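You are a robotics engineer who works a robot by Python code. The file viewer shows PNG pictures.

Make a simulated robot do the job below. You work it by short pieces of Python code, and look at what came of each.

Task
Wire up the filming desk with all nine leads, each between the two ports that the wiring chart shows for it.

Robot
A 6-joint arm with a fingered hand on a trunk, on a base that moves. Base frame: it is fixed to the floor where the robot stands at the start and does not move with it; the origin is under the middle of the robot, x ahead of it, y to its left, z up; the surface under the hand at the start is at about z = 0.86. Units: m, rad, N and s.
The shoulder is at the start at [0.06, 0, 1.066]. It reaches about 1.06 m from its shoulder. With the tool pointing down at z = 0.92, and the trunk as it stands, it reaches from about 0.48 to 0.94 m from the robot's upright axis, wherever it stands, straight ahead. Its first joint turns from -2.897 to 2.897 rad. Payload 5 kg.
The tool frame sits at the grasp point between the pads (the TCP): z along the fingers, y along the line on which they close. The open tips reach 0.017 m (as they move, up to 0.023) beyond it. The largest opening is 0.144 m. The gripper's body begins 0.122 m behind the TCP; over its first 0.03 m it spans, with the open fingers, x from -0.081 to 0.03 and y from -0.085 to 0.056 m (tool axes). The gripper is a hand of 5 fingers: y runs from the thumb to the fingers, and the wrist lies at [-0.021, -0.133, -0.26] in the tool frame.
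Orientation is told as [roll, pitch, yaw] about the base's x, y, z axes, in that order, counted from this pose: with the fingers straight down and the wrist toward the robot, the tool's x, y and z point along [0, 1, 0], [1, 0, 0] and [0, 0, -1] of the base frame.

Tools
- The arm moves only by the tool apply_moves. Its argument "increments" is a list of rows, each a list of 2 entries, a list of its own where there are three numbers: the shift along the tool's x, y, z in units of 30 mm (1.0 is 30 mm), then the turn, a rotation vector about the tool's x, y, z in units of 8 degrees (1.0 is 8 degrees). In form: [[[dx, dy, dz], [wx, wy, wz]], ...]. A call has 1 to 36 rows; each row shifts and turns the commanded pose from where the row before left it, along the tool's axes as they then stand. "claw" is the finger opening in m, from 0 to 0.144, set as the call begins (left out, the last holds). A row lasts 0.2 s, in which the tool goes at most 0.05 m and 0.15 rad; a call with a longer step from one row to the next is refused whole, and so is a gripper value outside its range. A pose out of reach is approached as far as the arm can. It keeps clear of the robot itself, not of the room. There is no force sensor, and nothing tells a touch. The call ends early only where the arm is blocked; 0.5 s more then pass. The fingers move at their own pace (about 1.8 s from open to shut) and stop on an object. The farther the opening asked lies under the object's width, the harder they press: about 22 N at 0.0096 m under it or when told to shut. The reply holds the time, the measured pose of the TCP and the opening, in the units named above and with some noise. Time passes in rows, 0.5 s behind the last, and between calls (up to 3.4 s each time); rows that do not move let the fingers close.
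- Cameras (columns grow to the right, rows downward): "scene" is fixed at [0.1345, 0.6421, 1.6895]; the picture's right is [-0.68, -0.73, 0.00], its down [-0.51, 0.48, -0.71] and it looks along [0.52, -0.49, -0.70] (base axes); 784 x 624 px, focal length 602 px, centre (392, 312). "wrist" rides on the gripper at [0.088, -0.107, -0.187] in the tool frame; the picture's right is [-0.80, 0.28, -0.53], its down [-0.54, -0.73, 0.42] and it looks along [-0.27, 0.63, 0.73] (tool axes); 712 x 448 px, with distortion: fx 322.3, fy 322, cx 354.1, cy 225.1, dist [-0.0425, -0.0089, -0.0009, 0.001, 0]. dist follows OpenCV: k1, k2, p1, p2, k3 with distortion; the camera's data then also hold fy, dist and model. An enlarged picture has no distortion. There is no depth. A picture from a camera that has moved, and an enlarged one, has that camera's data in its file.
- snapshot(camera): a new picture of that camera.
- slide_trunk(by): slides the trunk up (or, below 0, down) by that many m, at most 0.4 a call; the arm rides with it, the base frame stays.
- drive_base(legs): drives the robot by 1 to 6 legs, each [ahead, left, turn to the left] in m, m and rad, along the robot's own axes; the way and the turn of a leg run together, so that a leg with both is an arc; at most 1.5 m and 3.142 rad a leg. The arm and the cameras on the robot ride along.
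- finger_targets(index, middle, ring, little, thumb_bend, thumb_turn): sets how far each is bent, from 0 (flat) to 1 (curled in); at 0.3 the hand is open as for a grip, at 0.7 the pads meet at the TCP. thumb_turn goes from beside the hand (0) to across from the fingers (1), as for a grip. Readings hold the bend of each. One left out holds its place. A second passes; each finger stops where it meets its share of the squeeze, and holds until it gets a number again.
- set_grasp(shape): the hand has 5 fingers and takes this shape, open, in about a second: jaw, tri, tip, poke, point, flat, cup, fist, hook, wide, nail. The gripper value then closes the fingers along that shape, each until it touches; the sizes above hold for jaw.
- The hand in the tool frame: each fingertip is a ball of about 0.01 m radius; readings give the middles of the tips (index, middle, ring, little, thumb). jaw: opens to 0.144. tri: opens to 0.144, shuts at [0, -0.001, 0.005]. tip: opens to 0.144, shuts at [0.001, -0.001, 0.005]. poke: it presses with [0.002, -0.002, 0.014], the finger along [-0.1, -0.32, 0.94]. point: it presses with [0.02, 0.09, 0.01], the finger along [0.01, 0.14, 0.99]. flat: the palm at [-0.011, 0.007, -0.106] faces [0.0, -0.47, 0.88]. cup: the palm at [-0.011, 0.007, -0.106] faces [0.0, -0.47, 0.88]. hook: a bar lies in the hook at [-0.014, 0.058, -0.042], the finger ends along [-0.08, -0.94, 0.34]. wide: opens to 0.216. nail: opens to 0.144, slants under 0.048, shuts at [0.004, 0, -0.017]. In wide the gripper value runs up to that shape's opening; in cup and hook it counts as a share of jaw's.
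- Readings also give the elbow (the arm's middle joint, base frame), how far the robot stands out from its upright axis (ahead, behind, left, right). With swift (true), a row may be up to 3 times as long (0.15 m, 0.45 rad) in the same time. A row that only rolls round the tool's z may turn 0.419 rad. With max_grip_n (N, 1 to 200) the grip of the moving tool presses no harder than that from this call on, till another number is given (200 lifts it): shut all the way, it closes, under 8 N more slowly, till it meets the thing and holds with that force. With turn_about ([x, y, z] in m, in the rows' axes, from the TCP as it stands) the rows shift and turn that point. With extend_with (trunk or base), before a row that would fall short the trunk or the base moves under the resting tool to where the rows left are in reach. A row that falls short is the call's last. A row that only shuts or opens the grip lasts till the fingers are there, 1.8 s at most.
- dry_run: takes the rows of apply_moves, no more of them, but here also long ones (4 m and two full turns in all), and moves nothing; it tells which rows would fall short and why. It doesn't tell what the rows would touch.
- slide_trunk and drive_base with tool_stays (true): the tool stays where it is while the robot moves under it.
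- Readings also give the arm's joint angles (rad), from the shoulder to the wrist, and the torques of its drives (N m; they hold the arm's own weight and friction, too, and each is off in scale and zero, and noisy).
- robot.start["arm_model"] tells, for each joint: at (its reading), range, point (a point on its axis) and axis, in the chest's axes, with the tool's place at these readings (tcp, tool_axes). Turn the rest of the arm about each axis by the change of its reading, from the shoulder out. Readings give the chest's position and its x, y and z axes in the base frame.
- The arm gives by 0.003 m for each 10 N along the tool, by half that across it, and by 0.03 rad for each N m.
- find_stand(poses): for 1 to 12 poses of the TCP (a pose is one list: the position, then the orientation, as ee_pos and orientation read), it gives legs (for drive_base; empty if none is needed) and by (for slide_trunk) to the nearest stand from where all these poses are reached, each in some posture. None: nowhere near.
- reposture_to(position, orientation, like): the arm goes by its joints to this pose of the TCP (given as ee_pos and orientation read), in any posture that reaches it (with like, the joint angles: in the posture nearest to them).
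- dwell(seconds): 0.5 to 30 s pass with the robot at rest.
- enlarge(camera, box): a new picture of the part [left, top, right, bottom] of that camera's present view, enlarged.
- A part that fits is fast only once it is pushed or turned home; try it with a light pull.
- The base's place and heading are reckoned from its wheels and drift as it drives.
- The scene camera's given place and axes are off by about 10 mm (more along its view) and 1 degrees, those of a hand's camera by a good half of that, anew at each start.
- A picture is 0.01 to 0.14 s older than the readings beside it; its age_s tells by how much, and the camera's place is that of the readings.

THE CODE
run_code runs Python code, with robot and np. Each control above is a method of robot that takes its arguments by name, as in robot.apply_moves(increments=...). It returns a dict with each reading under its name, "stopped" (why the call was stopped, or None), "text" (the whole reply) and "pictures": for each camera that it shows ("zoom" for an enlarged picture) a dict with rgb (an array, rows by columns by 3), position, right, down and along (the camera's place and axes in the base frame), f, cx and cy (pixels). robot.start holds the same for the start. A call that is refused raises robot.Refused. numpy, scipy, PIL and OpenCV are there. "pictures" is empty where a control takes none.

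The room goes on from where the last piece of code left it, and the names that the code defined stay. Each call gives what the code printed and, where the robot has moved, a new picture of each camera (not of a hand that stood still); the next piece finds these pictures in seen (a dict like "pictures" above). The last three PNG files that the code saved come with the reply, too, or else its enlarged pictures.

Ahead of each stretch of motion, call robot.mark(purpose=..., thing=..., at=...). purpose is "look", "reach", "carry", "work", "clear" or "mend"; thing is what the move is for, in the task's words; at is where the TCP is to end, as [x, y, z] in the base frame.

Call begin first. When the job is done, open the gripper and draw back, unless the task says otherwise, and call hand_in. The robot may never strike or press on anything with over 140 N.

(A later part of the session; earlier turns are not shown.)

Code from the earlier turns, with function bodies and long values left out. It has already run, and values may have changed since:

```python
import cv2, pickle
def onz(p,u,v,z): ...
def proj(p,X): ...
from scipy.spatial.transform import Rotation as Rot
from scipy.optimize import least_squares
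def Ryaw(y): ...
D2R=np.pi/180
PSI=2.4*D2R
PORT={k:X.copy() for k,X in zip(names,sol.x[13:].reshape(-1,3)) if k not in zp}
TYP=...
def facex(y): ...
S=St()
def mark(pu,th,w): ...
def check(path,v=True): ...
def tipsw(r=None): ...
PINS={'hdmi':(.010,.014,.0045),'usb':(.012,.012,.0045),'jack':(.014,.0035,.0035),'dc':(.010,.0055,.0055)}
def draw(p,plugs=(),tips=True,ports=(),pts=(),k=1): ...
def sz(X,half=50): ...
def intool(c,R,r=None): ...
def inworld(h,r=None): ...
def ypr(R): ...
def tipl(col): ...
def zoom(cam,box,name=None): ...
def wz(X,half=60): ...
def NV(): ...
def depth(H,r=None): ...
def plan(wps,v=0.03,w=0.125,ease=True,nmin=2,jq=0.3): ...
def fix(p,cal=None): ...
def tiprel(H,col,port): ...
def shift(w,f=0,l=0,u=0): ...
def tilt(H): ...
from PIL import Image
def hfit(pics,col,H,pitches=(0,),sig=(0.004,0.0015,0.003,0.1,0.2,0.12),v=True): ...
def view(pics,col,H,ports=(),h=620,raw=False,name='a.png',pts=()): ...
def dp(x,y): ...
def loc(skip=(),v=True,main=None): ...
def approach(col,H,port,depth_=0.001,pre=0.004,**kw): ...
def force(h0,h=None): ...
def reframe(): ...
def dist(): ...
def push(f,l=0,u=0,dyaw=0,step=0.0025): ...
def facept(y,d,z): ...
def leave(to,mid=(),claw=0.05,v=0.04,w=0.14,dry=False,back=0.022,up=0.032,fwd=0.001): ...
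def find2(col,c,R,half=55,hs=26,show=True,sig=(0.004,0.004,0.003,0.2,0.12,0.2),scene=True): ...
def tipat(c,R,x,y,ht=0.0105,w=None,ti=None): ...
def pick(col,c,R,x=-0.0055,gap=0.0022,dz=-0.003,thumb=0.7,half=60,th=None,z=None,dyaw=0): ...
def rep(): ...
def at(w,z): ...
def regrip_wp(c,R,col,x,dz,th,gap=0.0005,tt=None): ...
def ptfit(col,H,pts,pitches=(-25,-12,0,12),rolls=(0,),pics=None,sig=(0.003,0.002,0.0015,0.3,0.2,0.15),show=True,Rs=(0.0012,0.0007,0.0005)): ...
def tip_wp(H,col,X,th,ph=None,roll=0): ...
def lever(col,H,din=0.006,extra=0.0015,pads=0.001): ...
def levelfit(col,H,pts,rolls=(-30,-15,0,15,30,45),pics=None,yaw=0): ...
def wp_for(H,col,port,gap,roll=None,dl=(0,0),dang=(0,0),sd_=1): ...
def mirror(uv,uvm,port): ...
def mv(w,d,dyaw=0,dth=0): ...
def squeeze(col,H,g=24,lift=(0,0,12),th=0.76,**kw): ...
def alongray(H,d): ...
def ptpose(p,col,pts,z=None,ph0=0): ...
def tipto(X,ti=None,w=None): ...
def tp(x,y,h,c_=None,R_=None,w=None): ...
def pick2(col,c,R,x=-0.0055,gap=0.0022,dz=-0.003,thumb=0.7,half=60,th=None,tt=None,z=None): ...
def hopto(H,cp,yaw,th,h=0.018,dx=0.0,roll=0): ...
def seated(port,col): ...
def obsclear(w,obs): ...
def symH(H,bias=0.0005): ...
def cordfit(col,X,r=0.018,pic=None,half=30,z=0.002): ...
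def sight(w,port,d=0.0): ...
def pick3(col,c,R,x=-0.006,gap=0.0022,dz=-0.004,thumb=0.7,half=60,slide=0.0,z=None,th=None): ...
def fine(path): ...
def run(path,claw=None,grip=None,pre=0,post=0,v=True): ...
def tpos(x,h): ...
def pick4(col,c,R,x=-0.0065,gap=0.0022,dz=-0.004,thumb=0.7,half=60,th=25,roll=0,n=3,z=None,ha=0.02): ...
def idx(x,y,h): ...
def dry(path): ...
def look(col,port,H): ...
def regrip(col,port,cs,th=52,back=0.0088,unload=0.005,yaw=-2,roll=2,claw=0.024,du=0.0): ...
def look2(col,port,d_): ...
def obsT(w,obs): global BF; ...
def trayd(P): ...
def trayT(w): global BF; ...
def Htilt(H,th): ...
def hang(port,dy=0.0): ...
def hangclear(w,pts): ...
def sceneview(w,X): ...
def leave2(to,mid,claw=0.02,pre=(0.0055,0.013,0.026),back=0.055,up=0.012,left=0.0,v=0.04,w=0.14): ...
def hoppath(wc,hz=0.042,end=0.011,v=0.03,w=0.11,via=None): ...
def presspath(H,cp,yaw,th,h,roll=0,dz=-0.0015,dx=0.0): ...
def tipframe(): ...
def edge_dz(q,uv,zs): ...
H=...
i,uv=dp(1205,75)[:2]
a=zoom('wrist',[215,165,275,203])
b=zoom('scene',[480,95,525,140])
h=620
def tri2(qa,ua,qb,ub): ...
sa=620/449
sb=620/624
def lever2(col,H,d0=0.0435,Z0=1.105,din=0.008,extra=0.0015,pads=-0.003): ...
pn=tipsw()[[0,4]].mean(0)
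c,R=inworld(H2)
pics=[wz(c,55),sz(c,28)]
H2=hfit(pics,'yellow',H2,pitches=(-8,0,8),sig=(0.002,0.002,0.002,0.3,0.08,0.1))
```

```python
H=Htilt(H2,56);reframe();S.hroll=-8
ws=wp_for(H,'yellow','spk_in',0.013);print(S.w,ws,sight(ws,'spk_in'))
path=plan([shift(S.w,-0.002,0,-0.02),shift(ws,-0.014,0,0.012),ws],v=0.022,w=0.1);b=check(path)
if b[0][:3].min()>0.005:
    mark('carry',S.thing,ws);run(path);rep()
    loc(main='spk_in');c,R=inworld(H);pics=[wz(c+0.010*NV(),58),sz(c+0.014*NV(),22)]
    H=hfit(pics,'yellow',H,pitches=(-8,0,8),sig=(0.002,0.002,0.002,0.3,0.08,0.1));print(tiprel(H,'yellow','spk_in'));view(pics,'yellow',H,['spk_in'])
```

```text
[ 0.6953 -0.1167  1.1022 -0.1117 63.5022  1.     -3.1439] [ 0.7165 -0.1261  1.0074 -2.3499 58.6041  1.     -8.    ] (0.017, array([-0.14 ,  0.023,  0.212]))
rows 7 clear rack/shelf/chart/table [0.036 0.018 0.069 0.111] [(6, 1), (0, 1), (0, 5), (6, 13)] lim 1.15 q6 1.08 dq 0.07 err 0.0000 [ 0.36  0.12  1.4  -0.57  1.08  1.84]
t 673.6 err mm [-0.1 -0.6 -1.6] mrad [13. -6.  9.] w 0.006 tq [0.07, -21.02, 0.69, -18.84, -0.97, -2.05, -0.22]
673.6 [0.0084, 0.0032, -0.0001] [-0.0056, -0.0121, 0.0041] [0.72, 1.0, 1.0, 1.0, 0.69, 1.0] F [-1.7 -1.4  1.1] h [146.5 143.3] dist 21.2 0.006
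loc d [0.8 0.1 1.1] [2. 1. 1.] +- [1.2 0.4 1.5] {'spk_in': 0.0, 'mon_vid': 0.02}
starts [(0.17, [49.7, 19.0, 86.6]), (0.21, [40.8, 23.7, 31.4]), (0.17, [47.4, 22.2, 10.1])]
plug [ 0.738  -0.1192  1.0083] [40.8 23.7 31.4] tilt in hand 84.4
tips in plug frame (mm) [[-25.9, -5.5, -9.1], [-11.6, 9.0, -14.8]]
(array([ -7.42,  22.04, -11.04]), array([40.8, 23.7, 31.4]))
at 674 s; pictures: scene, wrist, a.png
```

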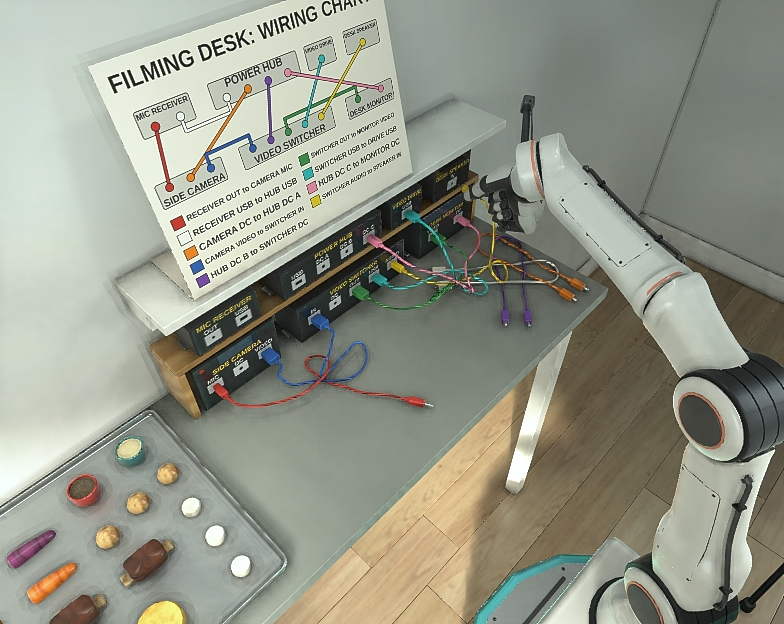

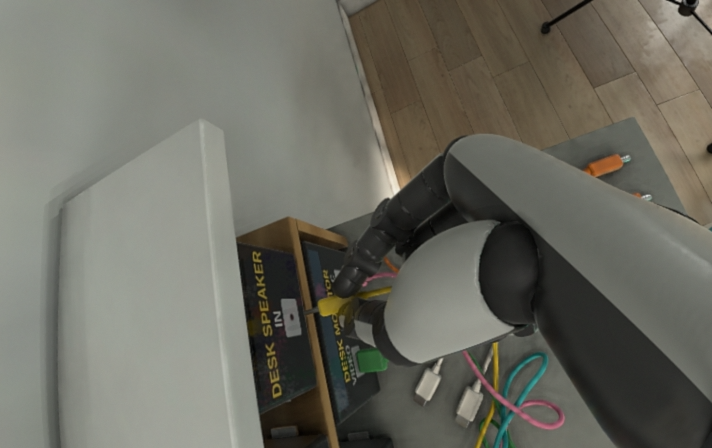

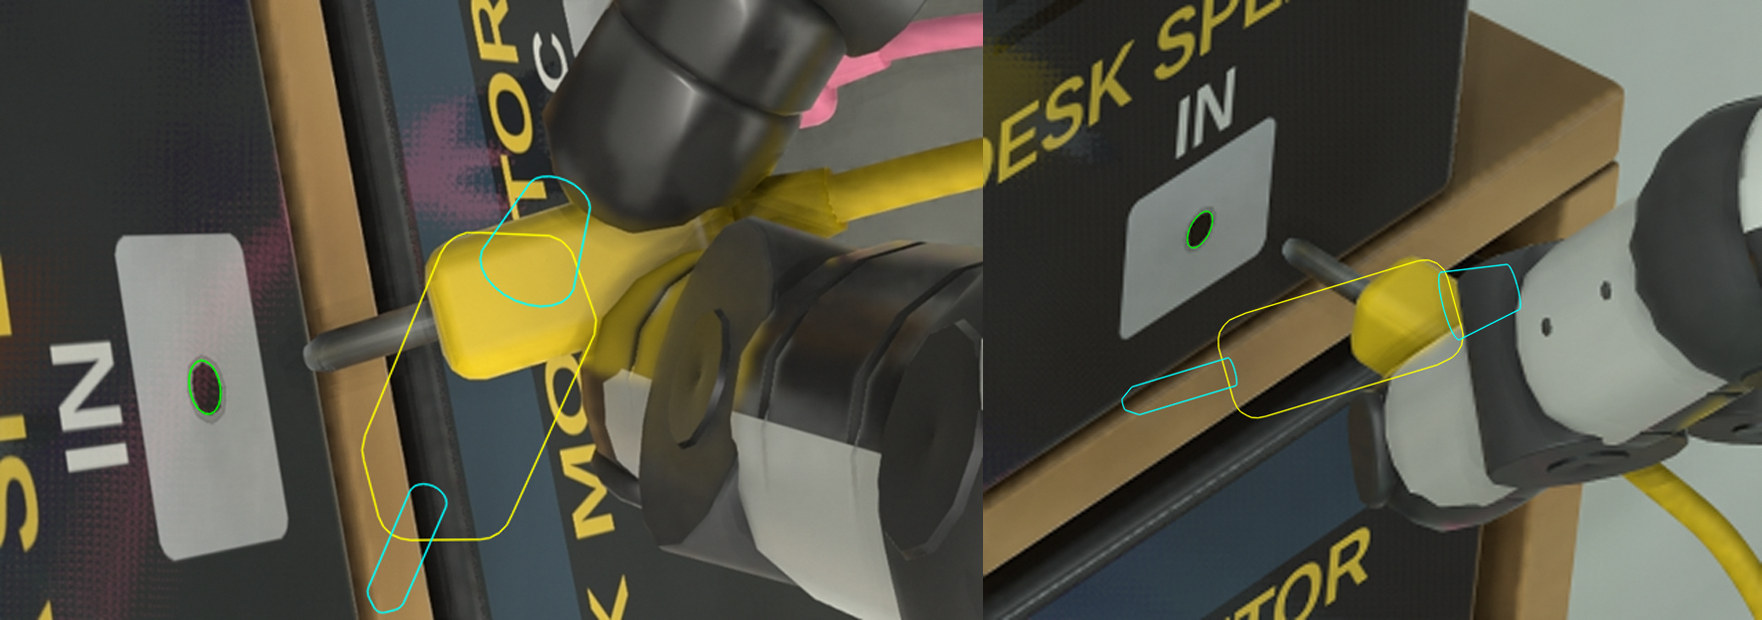

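```python
def pfit(col,H,pts,lines=(),pics=None,show=True,port=None):
    "plug pose from picked points (x on the axis) and from points that lie somewhere on the axis"
    pics=pics or S.pics;c0,R0_=inworld(H);Pp=[(fix(pics[dp(*uv)[0]]),x/1000,np.array(dp(*uv)[1])) for x,uv in pts];Ll=[(fix(pics[dp(*uv)[0]]),np.array(dp(*uv)[1])) for uv in lines]
    def ap(x): return c0+x[:3],Rot.from_rotvec(R0_@np.r_[0,x[3:5]]).as_matrix()@R0_
    def res(x):
        c,R=ap(x);o=[]
        for q,a,uv in Pp: X=c+R[:,0]*a;o+=list((proj(q,X)-uv)/q['f']*np.linalg.norm(X-q['position'])*1000/0.15)
        for q,uv in Ll:
            a,b=proj(q,c),proj(q,c+R[:,0]*0.02);n=np.array([b[1]-a[1],a[0]-b[0]]);n/=np.linalg.norm(n);o.append((uv-a)@n/q['f']*np.linalg.norm(c-q['position'])*1000/0.2)
        return np.r_[o,x[:3]/0.004,x[3:]/0.25]
    so=least_squares(res,np.zeros(5),x_scale=[1e-3]*3+[0.03]*2);c,R=ap(so.x);H2=intool(c,R)
    print('plug',c,ypr(R),'tilt %.1f'%tilt(H2),'res',so.fun[:-5].round(1));depth(H2)
    if port: print('tip',*tiprel(H2,col,port))
    if show: view(pics,col,H2,[port] if port else [])
    return H2
H=pfit('yellow',Htilt(H2,56),[(27.5,(311,357)),(27.5,(1288,247)),(-22,(833,199))],[(1352,289),(420,329),(1640,473)][:2],port='spk_in')
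```

```text
plug [ 0.7245 -0.1265  1.009 ] [ 4.5 -6.7 -5. ] tilt 51.4 res [-0.5  0.9 -0.1  0.9  0.4  0.2  0.8  1.6]
tips in plug frame (mm) [[-8.5, -10.3, 0.0], [-6.5, 10.7, -1.6]]
tip [-13.53   0.38   4.17] [ 4.5 -6.7 -5. ]
at 674 s; pictures: a.png
```

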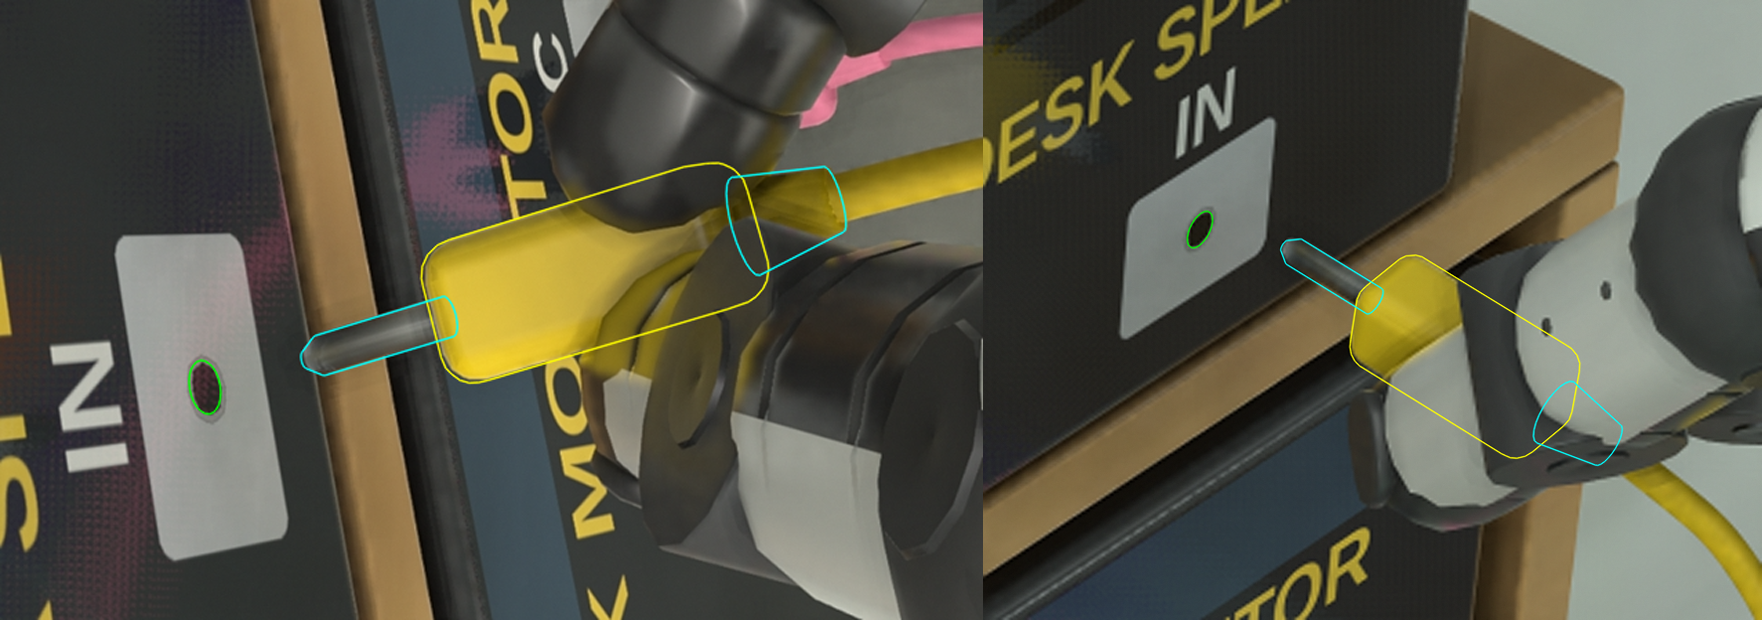

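```python
S.hroll=-12;wf=wp_for(H,'yellow','spk_in',-0.014);print(sight(wf,'spk_in'));check([wf])
mark('work',S.thing,wf)
approach('yellow',H,'spk_in',-0.002);h1=S.last
loc(main='spk_in');c,R=inworld(H);pics=[wz(c+0.012*NV(),46),sz(c+0.022*NV(),13)]
print(tiprel(H,'yellow','spk_in'));view(pics,'yellow',H,['spk_in'])
h=620;Image.fromarray(np.hstack([cv2.resize(p['rgb'],(int(round(p['rgb'].shape[1]*h/p['rgb'].shape[0])),h),interpolation=cv2.INTER_CUBIC) for p in pics])).save('b.png')
```

```text
(-0.007, array([-0.088,  0.038,  0.218]))
rows 1 clear rack/shelf/chart/table [0.008 0.012 0.059 0.121] [(0, 1), (0, 6), (0, 6), (0, 13)] lim 1.16 q6 1.29 dq 0.23 err 0.0000 [ 0.29  0.26  1.19 -0.77  1.29  1.82]
rows 4 clear rack/shelf/chart/table [0.025 0.023 0.065 0.118] [(3, 1), (3, 6), (3, 6), (0, 13)] lim 1.16 q6 1.22 dq 0.19 err 0.0000 [ 0.29  0.21  1.26 -0.79  1.28  1.84]
t 674.6 err mm [ 0.2  0.4 -2.1] mrad [15.  1.  9.] w 0.006 tq [-0.6, -23.79, 0.86, -18.26, -1.59, -1.88, -0.27]
loc d [ 0.1 -0.2  0.9] [4. 2. 1.] +- [0.9 0.4 1.7] {'spk_in': 0.0, 'mon_vid': 0.03}
(array([-2.41,  0.76, -1.09]), array([ 2.4,  0.5, -9. ]))
at 675 s; pictures: scene, wrist, a.png, b.png
```

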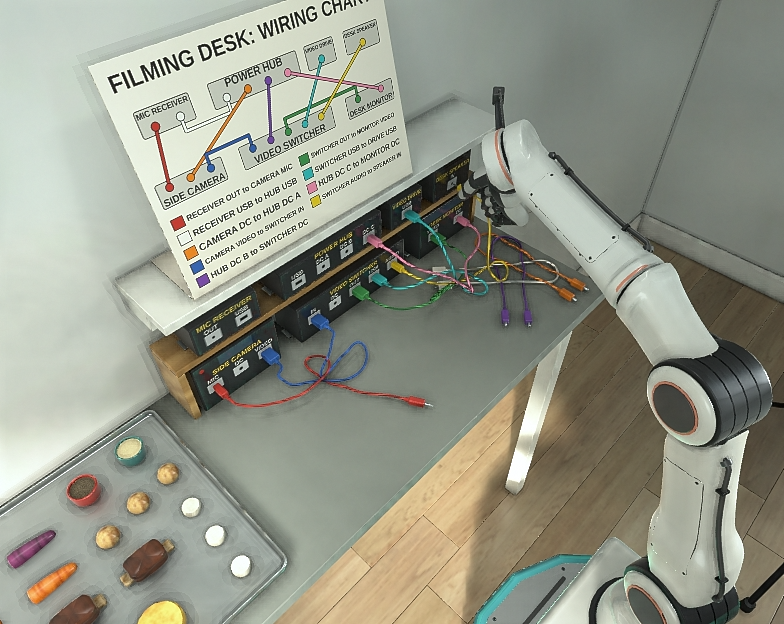

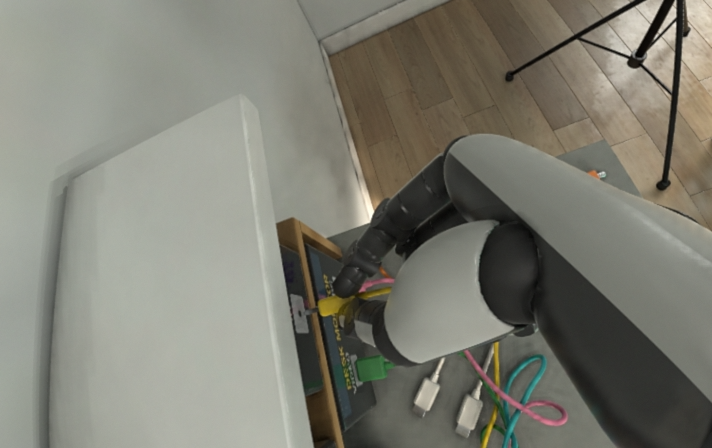

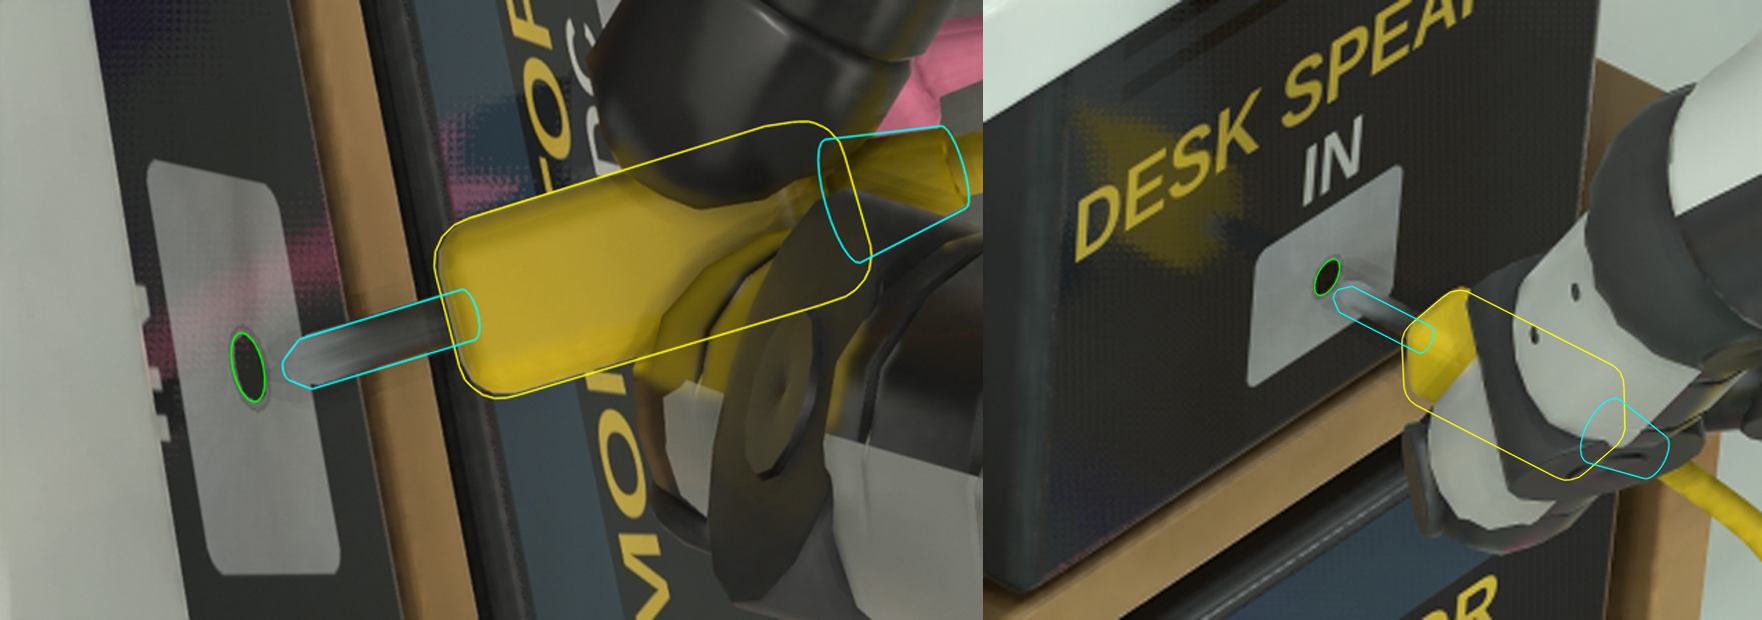

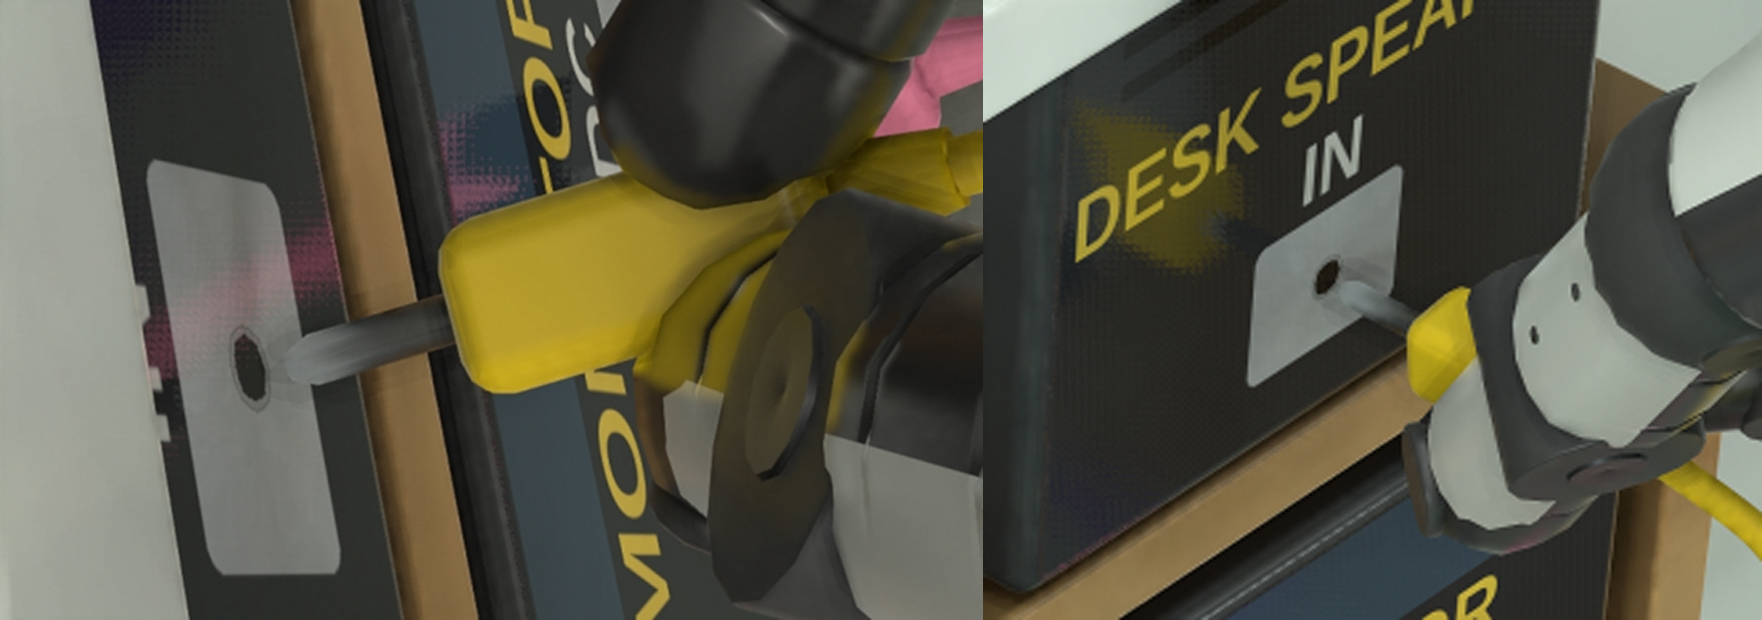

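```python
H=pfit('yellow',H,[(27.5,(291,360)),(27.5,(1342,286)),(-22,(957,168))],[(1405,322),(425,323)],port='spk_in',show=False)
t,y=tiprel(H,'yellow','spk_in');dl,du=-t[1]/1000,-t[2]/1000
path=[shift(S.w,0.0008,dl,du+0.0002),shift(S.w,0.0025,dl,du+0.0002)]+[shift(S.w,f,dl,du) for f in(0.0045,0.007,0.0095)]
r=run(path);print(force(h1));rep();S.roll=-9
Hs=look2('yellow','spk_in',0.006)
```

```text
plug [ 0.7352 -0.1247  1.0076] [ 2.  -1.4 -9. ] tilt 49.6 res [-1.7  1.1  1.5  1.2  0.2  0.   0.4  0.2]
tips in plug frame (mm) [[-8.2, -10.3, -0.1], [-6.5, 10.8, -1.8]]
tip [-2.6   0.5   0.24] [ 2.  -1.4 -9. ]
t 675.9 err mm [-1.5 -0.3 -0.6] mrad [16. -1.  6.] w 0.0059 tq [-1.82, -23.7, 0.3, -18.88, -1.31, -2.41, -0.25]
(array([3. , 0.4, 0.6]), array([-0.1, -0.1, -0.6,  0.1, -0. , -0. , -0. ]))
675.9 [0.0084, 0.0032, -0.0001] [-0.0059, -0.0115, 0.003] [0.72, 1.0, 1.0, 1.0, 0.69, 1.0] F [-1.7 -0.5  3.4] h [148.1 143.4] dist 20.7 0.0059
tips in plug frame (mm) [[-9.4, -9.9, -0.3], [-8.6, 10.8, -1.8]]
at 676 s; pictures: scene, wrist, a.png, b.png
```

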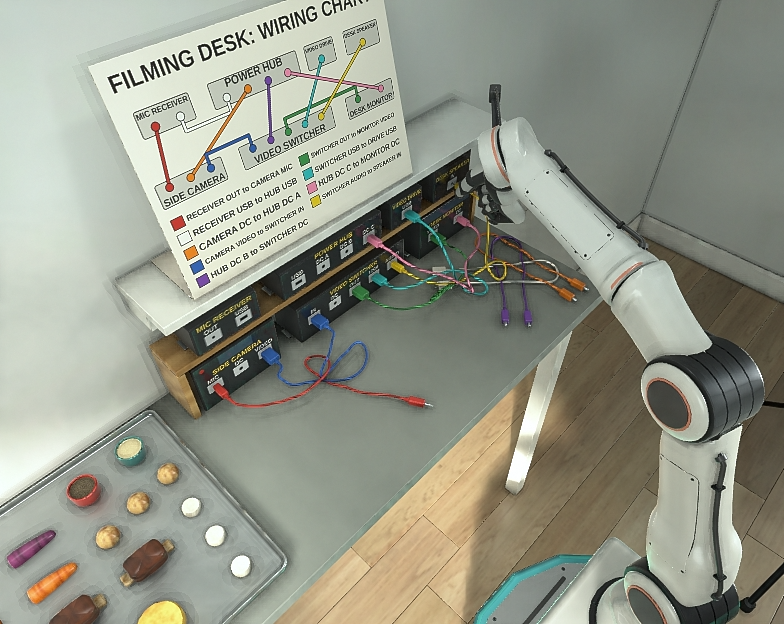

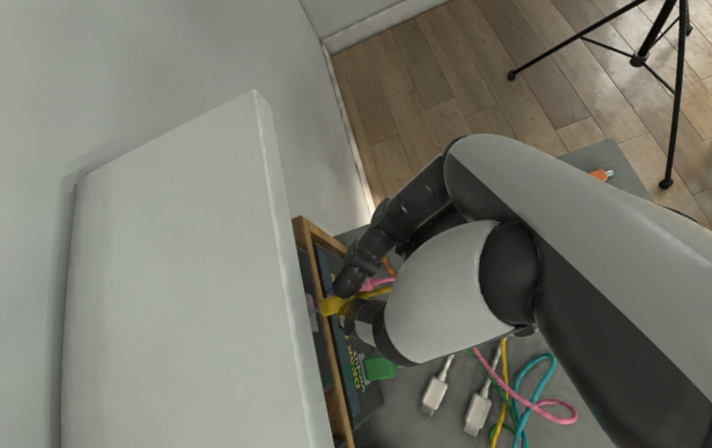

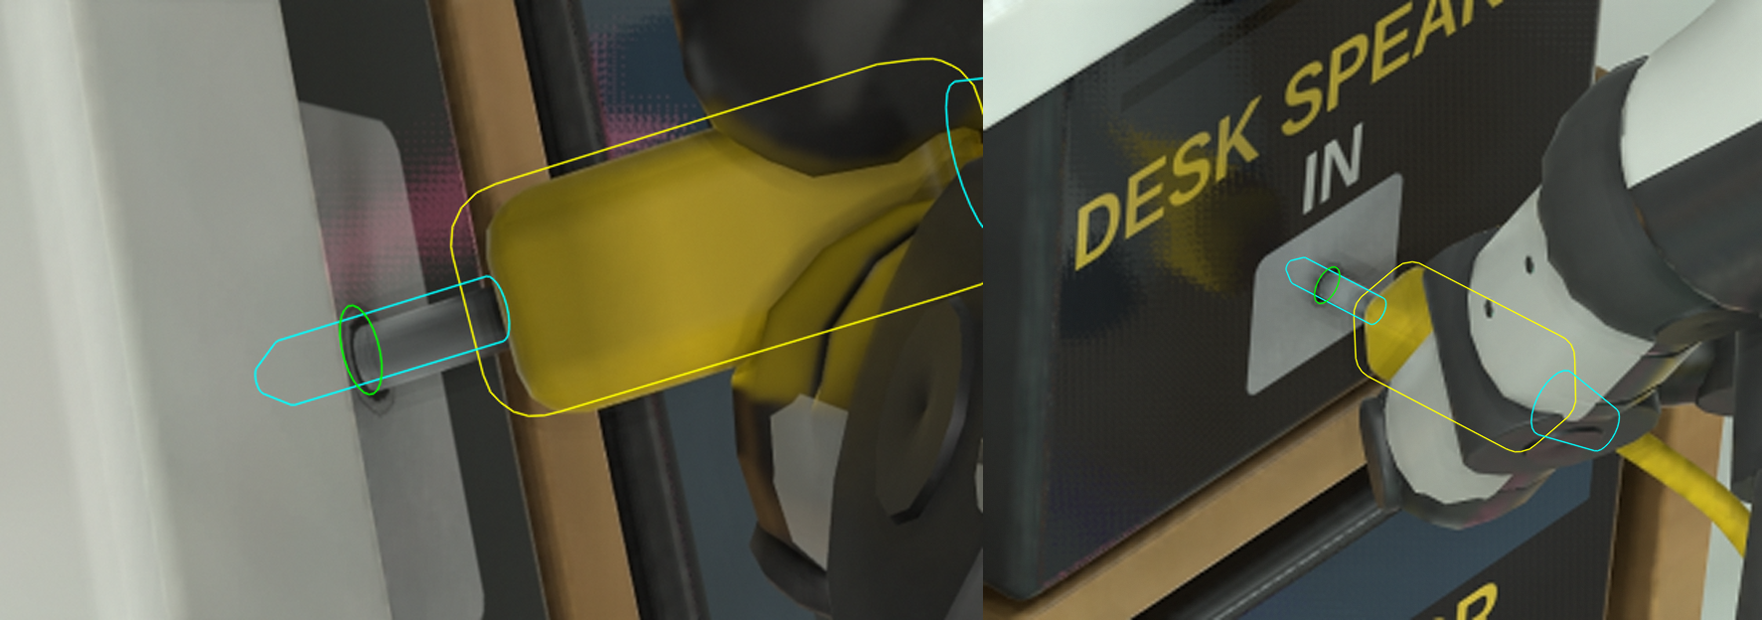

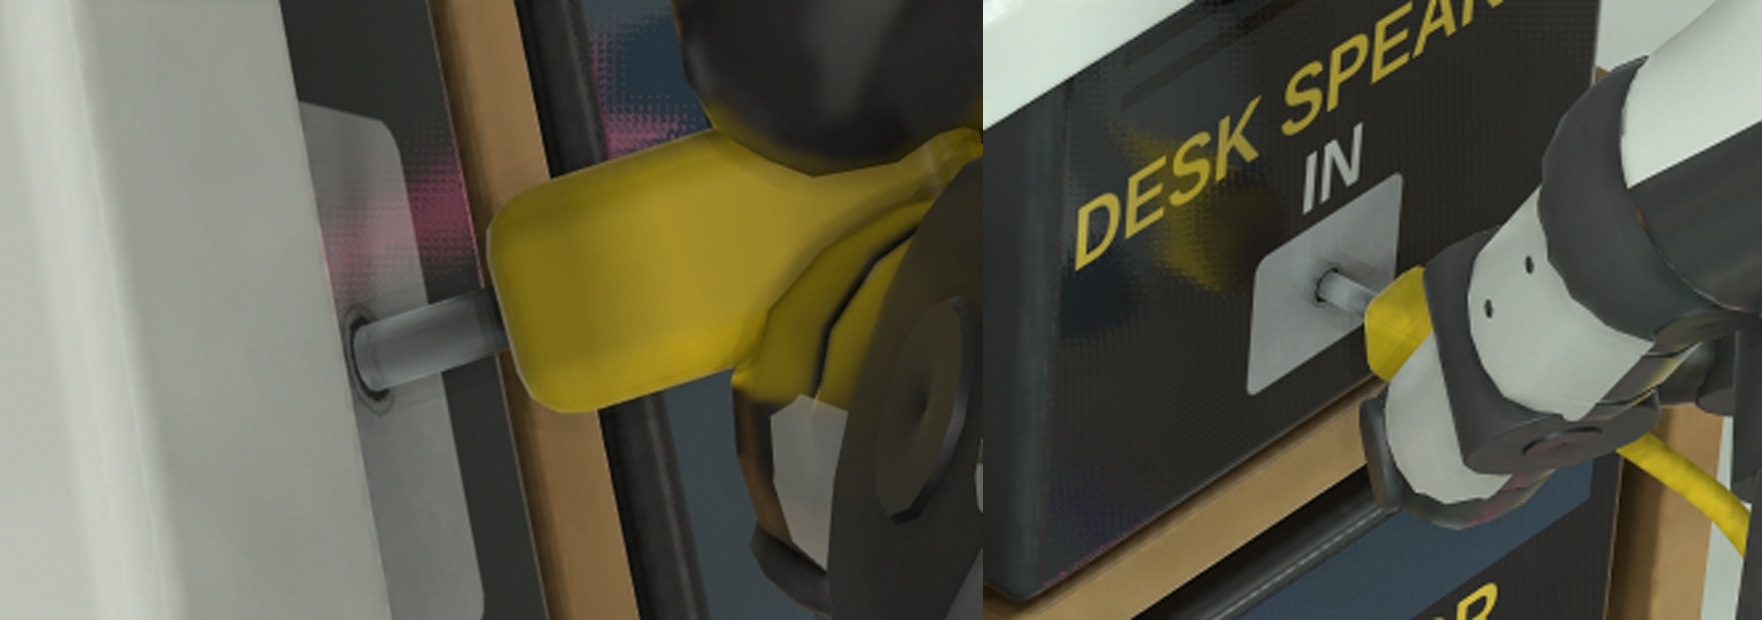

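```python
push(0.0115,0.0003,-0.0006);rep()
X=PORT['spk_in']-0.008*NV();c=PORT['spk_in']-0.014*NV();R=Ryaw(PSI)@Rot.from_euler('x',-9*D2R).as_matrix()
p=sz(X,13);pw=wz(X,36);h=620
Image.fromarray(np.hstack([cv2.resize(i,(int(round(i.shape[1]*h/i.shape[0])),h),interpolation=cv2.INTER_CUBIC) for i in(pw['rgb'],draw(p,[('yellow',c,R)],tips=False,ports=['spk_in']))])).save('a.png')
```

```text
t 677.3 err mm [-4.2 -0.8  0.3] mrad [16. -1.  5.] w 0.006 tq [-3.47, -21.79, 0.91, -19.3, -0.56, -3.18, -0.28]
force F,L,U [ 9.2  0.9 -0.2] [ 0.5  0.1  0.1 -0.2  0.1 -0.  -0.1]
677.3 [0.0084, 0.0032, -0.0001] [-0.0077, -0.0096, 0.0035] [0.72, 1.0, 1.0, 1.0, 0.69, 1.0] F [ 4.5 -0.1  2.5] h [148.4 141.4] dist 20.9 0.006
at 677 s; pictures: scene, wrist, a.png
```

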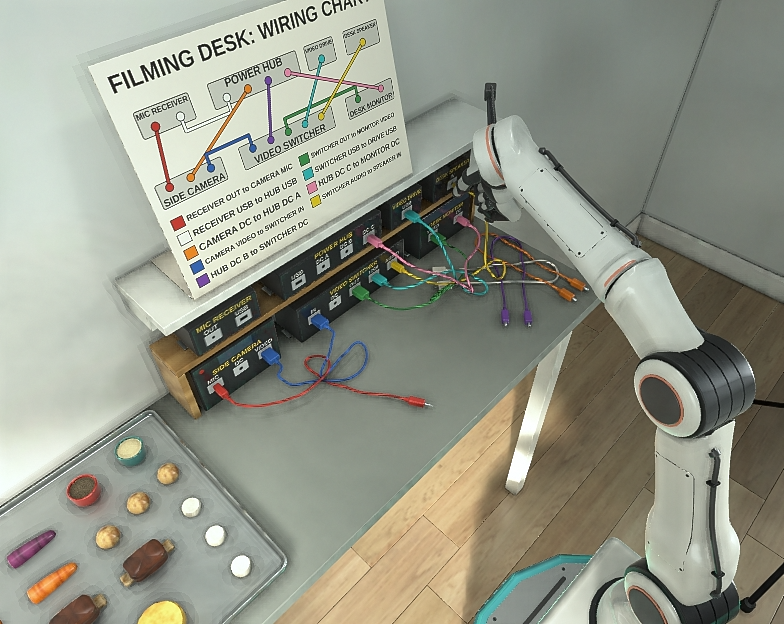

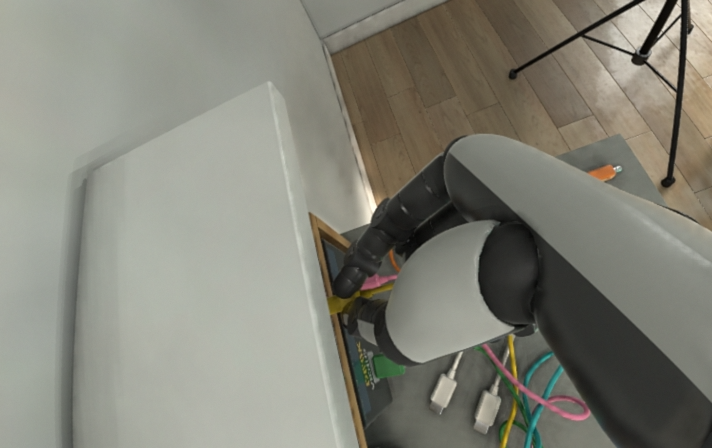

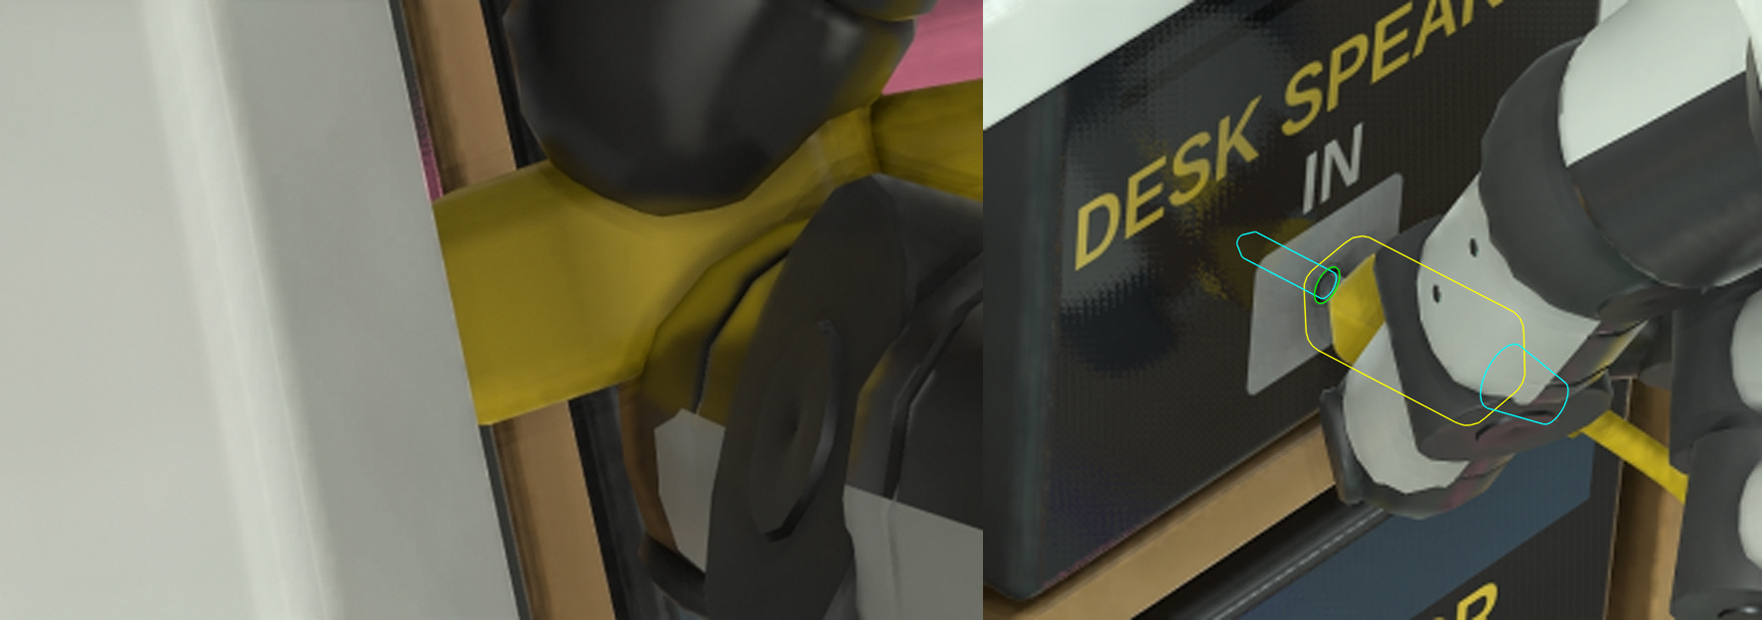

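```python
def look3(col,port,hs=13,hw=36):
    X=PORT[port]-0.008*NV();c=PORT[port]-0.014*NV();R=Ryaw(PSI)@Rot.from_euler('x',(S.roll if TYP[col] in('dc','jack') else 0)*D2R).as_matrix()
    p=sz(X,hs);h=620;print('tips',((tipsw()[[0,4]]-c)@Ryaw(PSI)*1000).round(1).tolist())
    Image.fromarray(np.hstack([cv2.resize(i,(int(round(i.shape[1]*h/i.shape[0])),h),interpolation=cv2.INTER_CUBIC) for i in(p['rgb'],draw(p,[(col,c,R)],tips=False,ports=[port]))])).save('a.png')
push(0.005,0.0005,-0.0003,step=0.002);rep();look3('yellow','spk_in')
```

```text
t 678.1 err mm [-2.9 -1.7 -0.3] mrad [16. -1.  5.] w 0.006 tq [-3.9, -22.06, 0.76, -19.44, -0.81, -2.82, -0.29]
force F,L,U [7.  1.3 0.1] [-0.3  0.5 -0.1 -0.4 -0.1  0.  -0. ]
678.1 [0.0084, 0.0032, -0.0001] [-0.0077, -0.0096, 0.0035] [0.72, 1.0, 1.0, 1.0, 0.69, 1.0] F [2.3 0.4 2.9] h [147.5 140.5] dist 20.9 0.006
tips [[-2.2, -10.8, 0.7], [-2.6, 8.8, -6.3]]
at 678 s; pictures: scene, wrist, a.png
```

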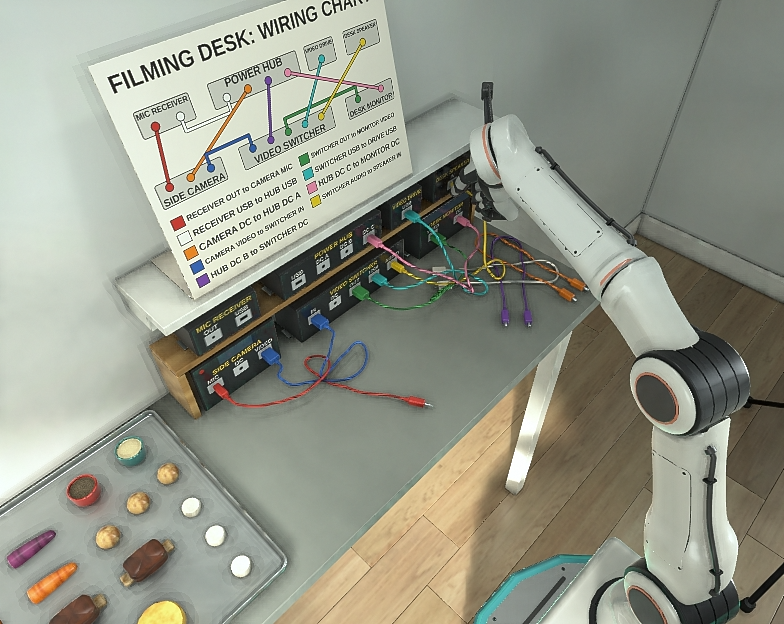

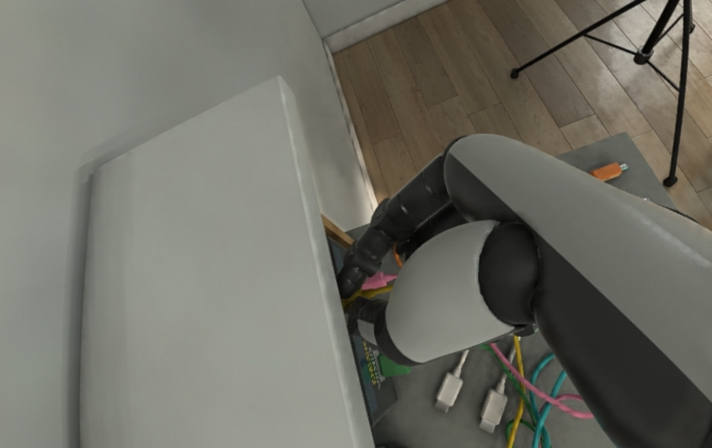

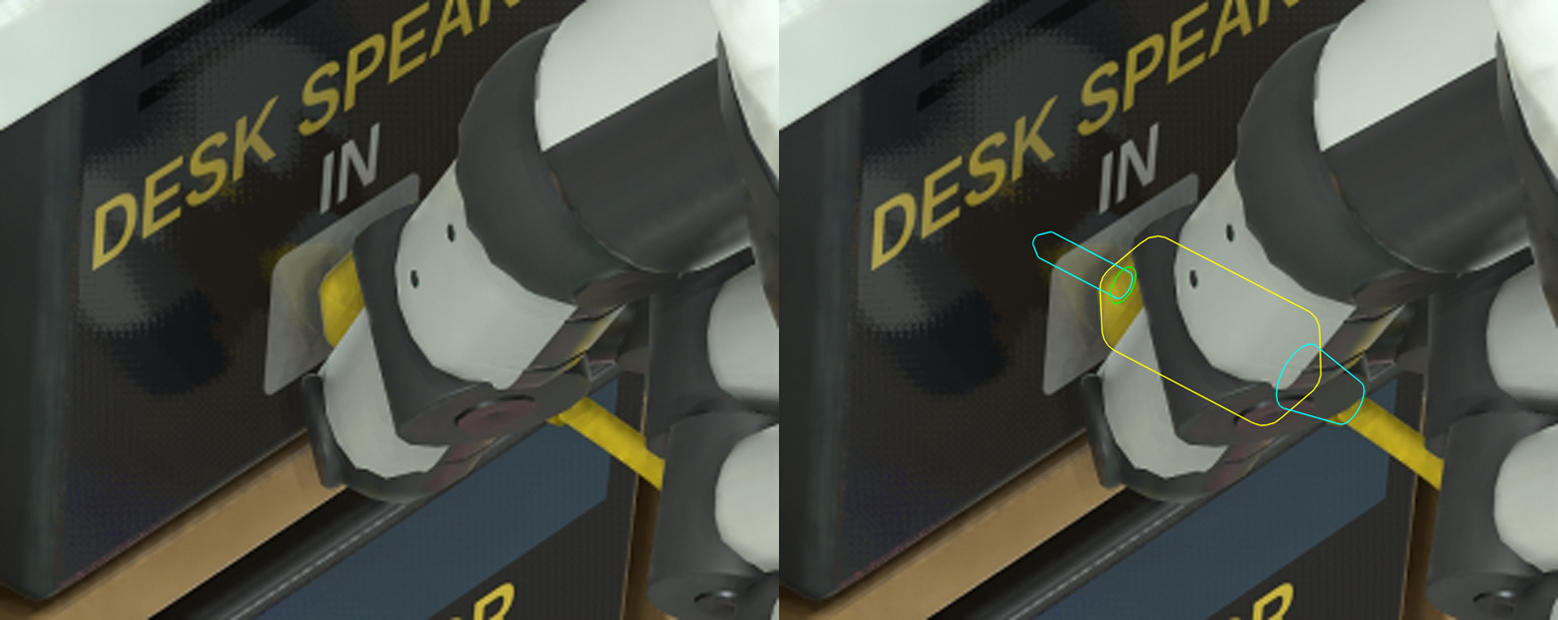

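```python
import inspect
print(S.w, S.roll, getattr(S,'hroll',None), S.thing)
print(S.last['text'] if 'text' in S.last else S.last)
print(force(h1))
look3('yellow','spk_in')
```

```text
[  0.7536  -0.1234   1.0062  -3.6429  52.2602   1.     -12.8964] -9 -12 yellow lead
t: 678.1
ee_pos: [0.7468, -0.1283, 1.0047]
orientation: [0.8, 0.452, -1.963]
gripper_width: 0.006
shape: fingers
bend: [0.72, 1.0, 1.0, 1.0, 0.69, 1.0]
fingertips: [[0.0084, 0.0032, -0.0001], [-0.0139, -0.0102, -0.0825], [-0.0338, -0.0141, -0.0891], [-0.0509, -0.0137, -0.0954], [-0.0077, -0.0096, 0.0035]]
joint angles: [0.286, 0.284, 0.0, 1.166, -0.775, 1.309, 1.817]
joint torques: [-3.9, -22.06, 0.76, -19.44, -0.81, -2.82, -0.29]
elbow: [0.1911, 0.1092, 1.1251]
joints allow a turn about the tool's z of: [0.698, -1.047]
trunk travel left (down, up): [-0.205, 0.385]
robot x, y, heading: [0.002, 0.1487, -0.003]
stands out: [0.767, 0.319, 0.319, 0.335]
chest position: [0.0017, 0.1468, 0.7964]
chest axes: [[1.0, -0.0021, -0.0004], [0.0021, 1.0, 0.0002], [0.0004, -0.0002, 1.0]]
(array([7. , 1.3, 0.1]), array([-0.3,  0.5, -0.1, -0.4, -0.1,  0. , -0. ]))
tips [[-2.2, -10.8, 0.7], [-2.6, 8.8, -6.3]]
at 678 s; pictures: a.png
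```

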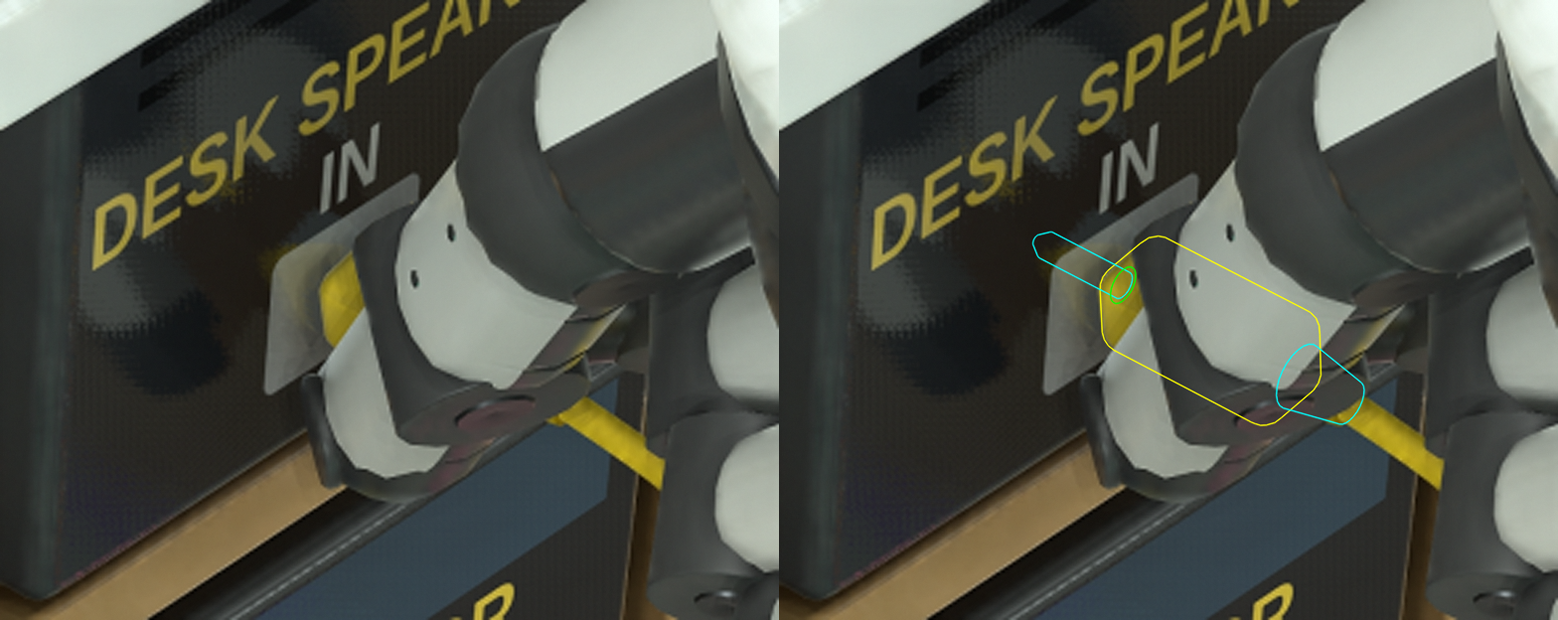

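```python
mark('work','yellow lead',shift(S.w,0.0015))
push(0.0015)
r=push(-0.009,step=0.005)
look3('yellow','spk_in')
```

```text
t 678.4 err mm [-4.3 -1.7 -0.2] mrad [16. -1.  5.] w 0.006 tq [-3.55, -22.47, 0.56, -19.66, -0.75, -3.1, -0.35]
force F,L,U [7.9 1.1 0.5] [ 0.2  0.2 -0.3 -0.2 -0.  -0.  -0.1]
t 679.1 err mm [ 2.3  0.1 -0.9] mrad [15. -5.  9.] w 0.0056 tq [0.41, -24.36, 0.7, -16.29, -1.45, -0.61, -0.59]
force F,L,U [-6.3  2.2 -1.6] [ 0.6 -0.4 -0.2  0.2  0.1 -0.1 -0.1]
tips [[-4.5, -9.3, 0.1], [-4.0, 10.8, -6.0]]
at 679 s; pictures: scene, wrist, a.png
```

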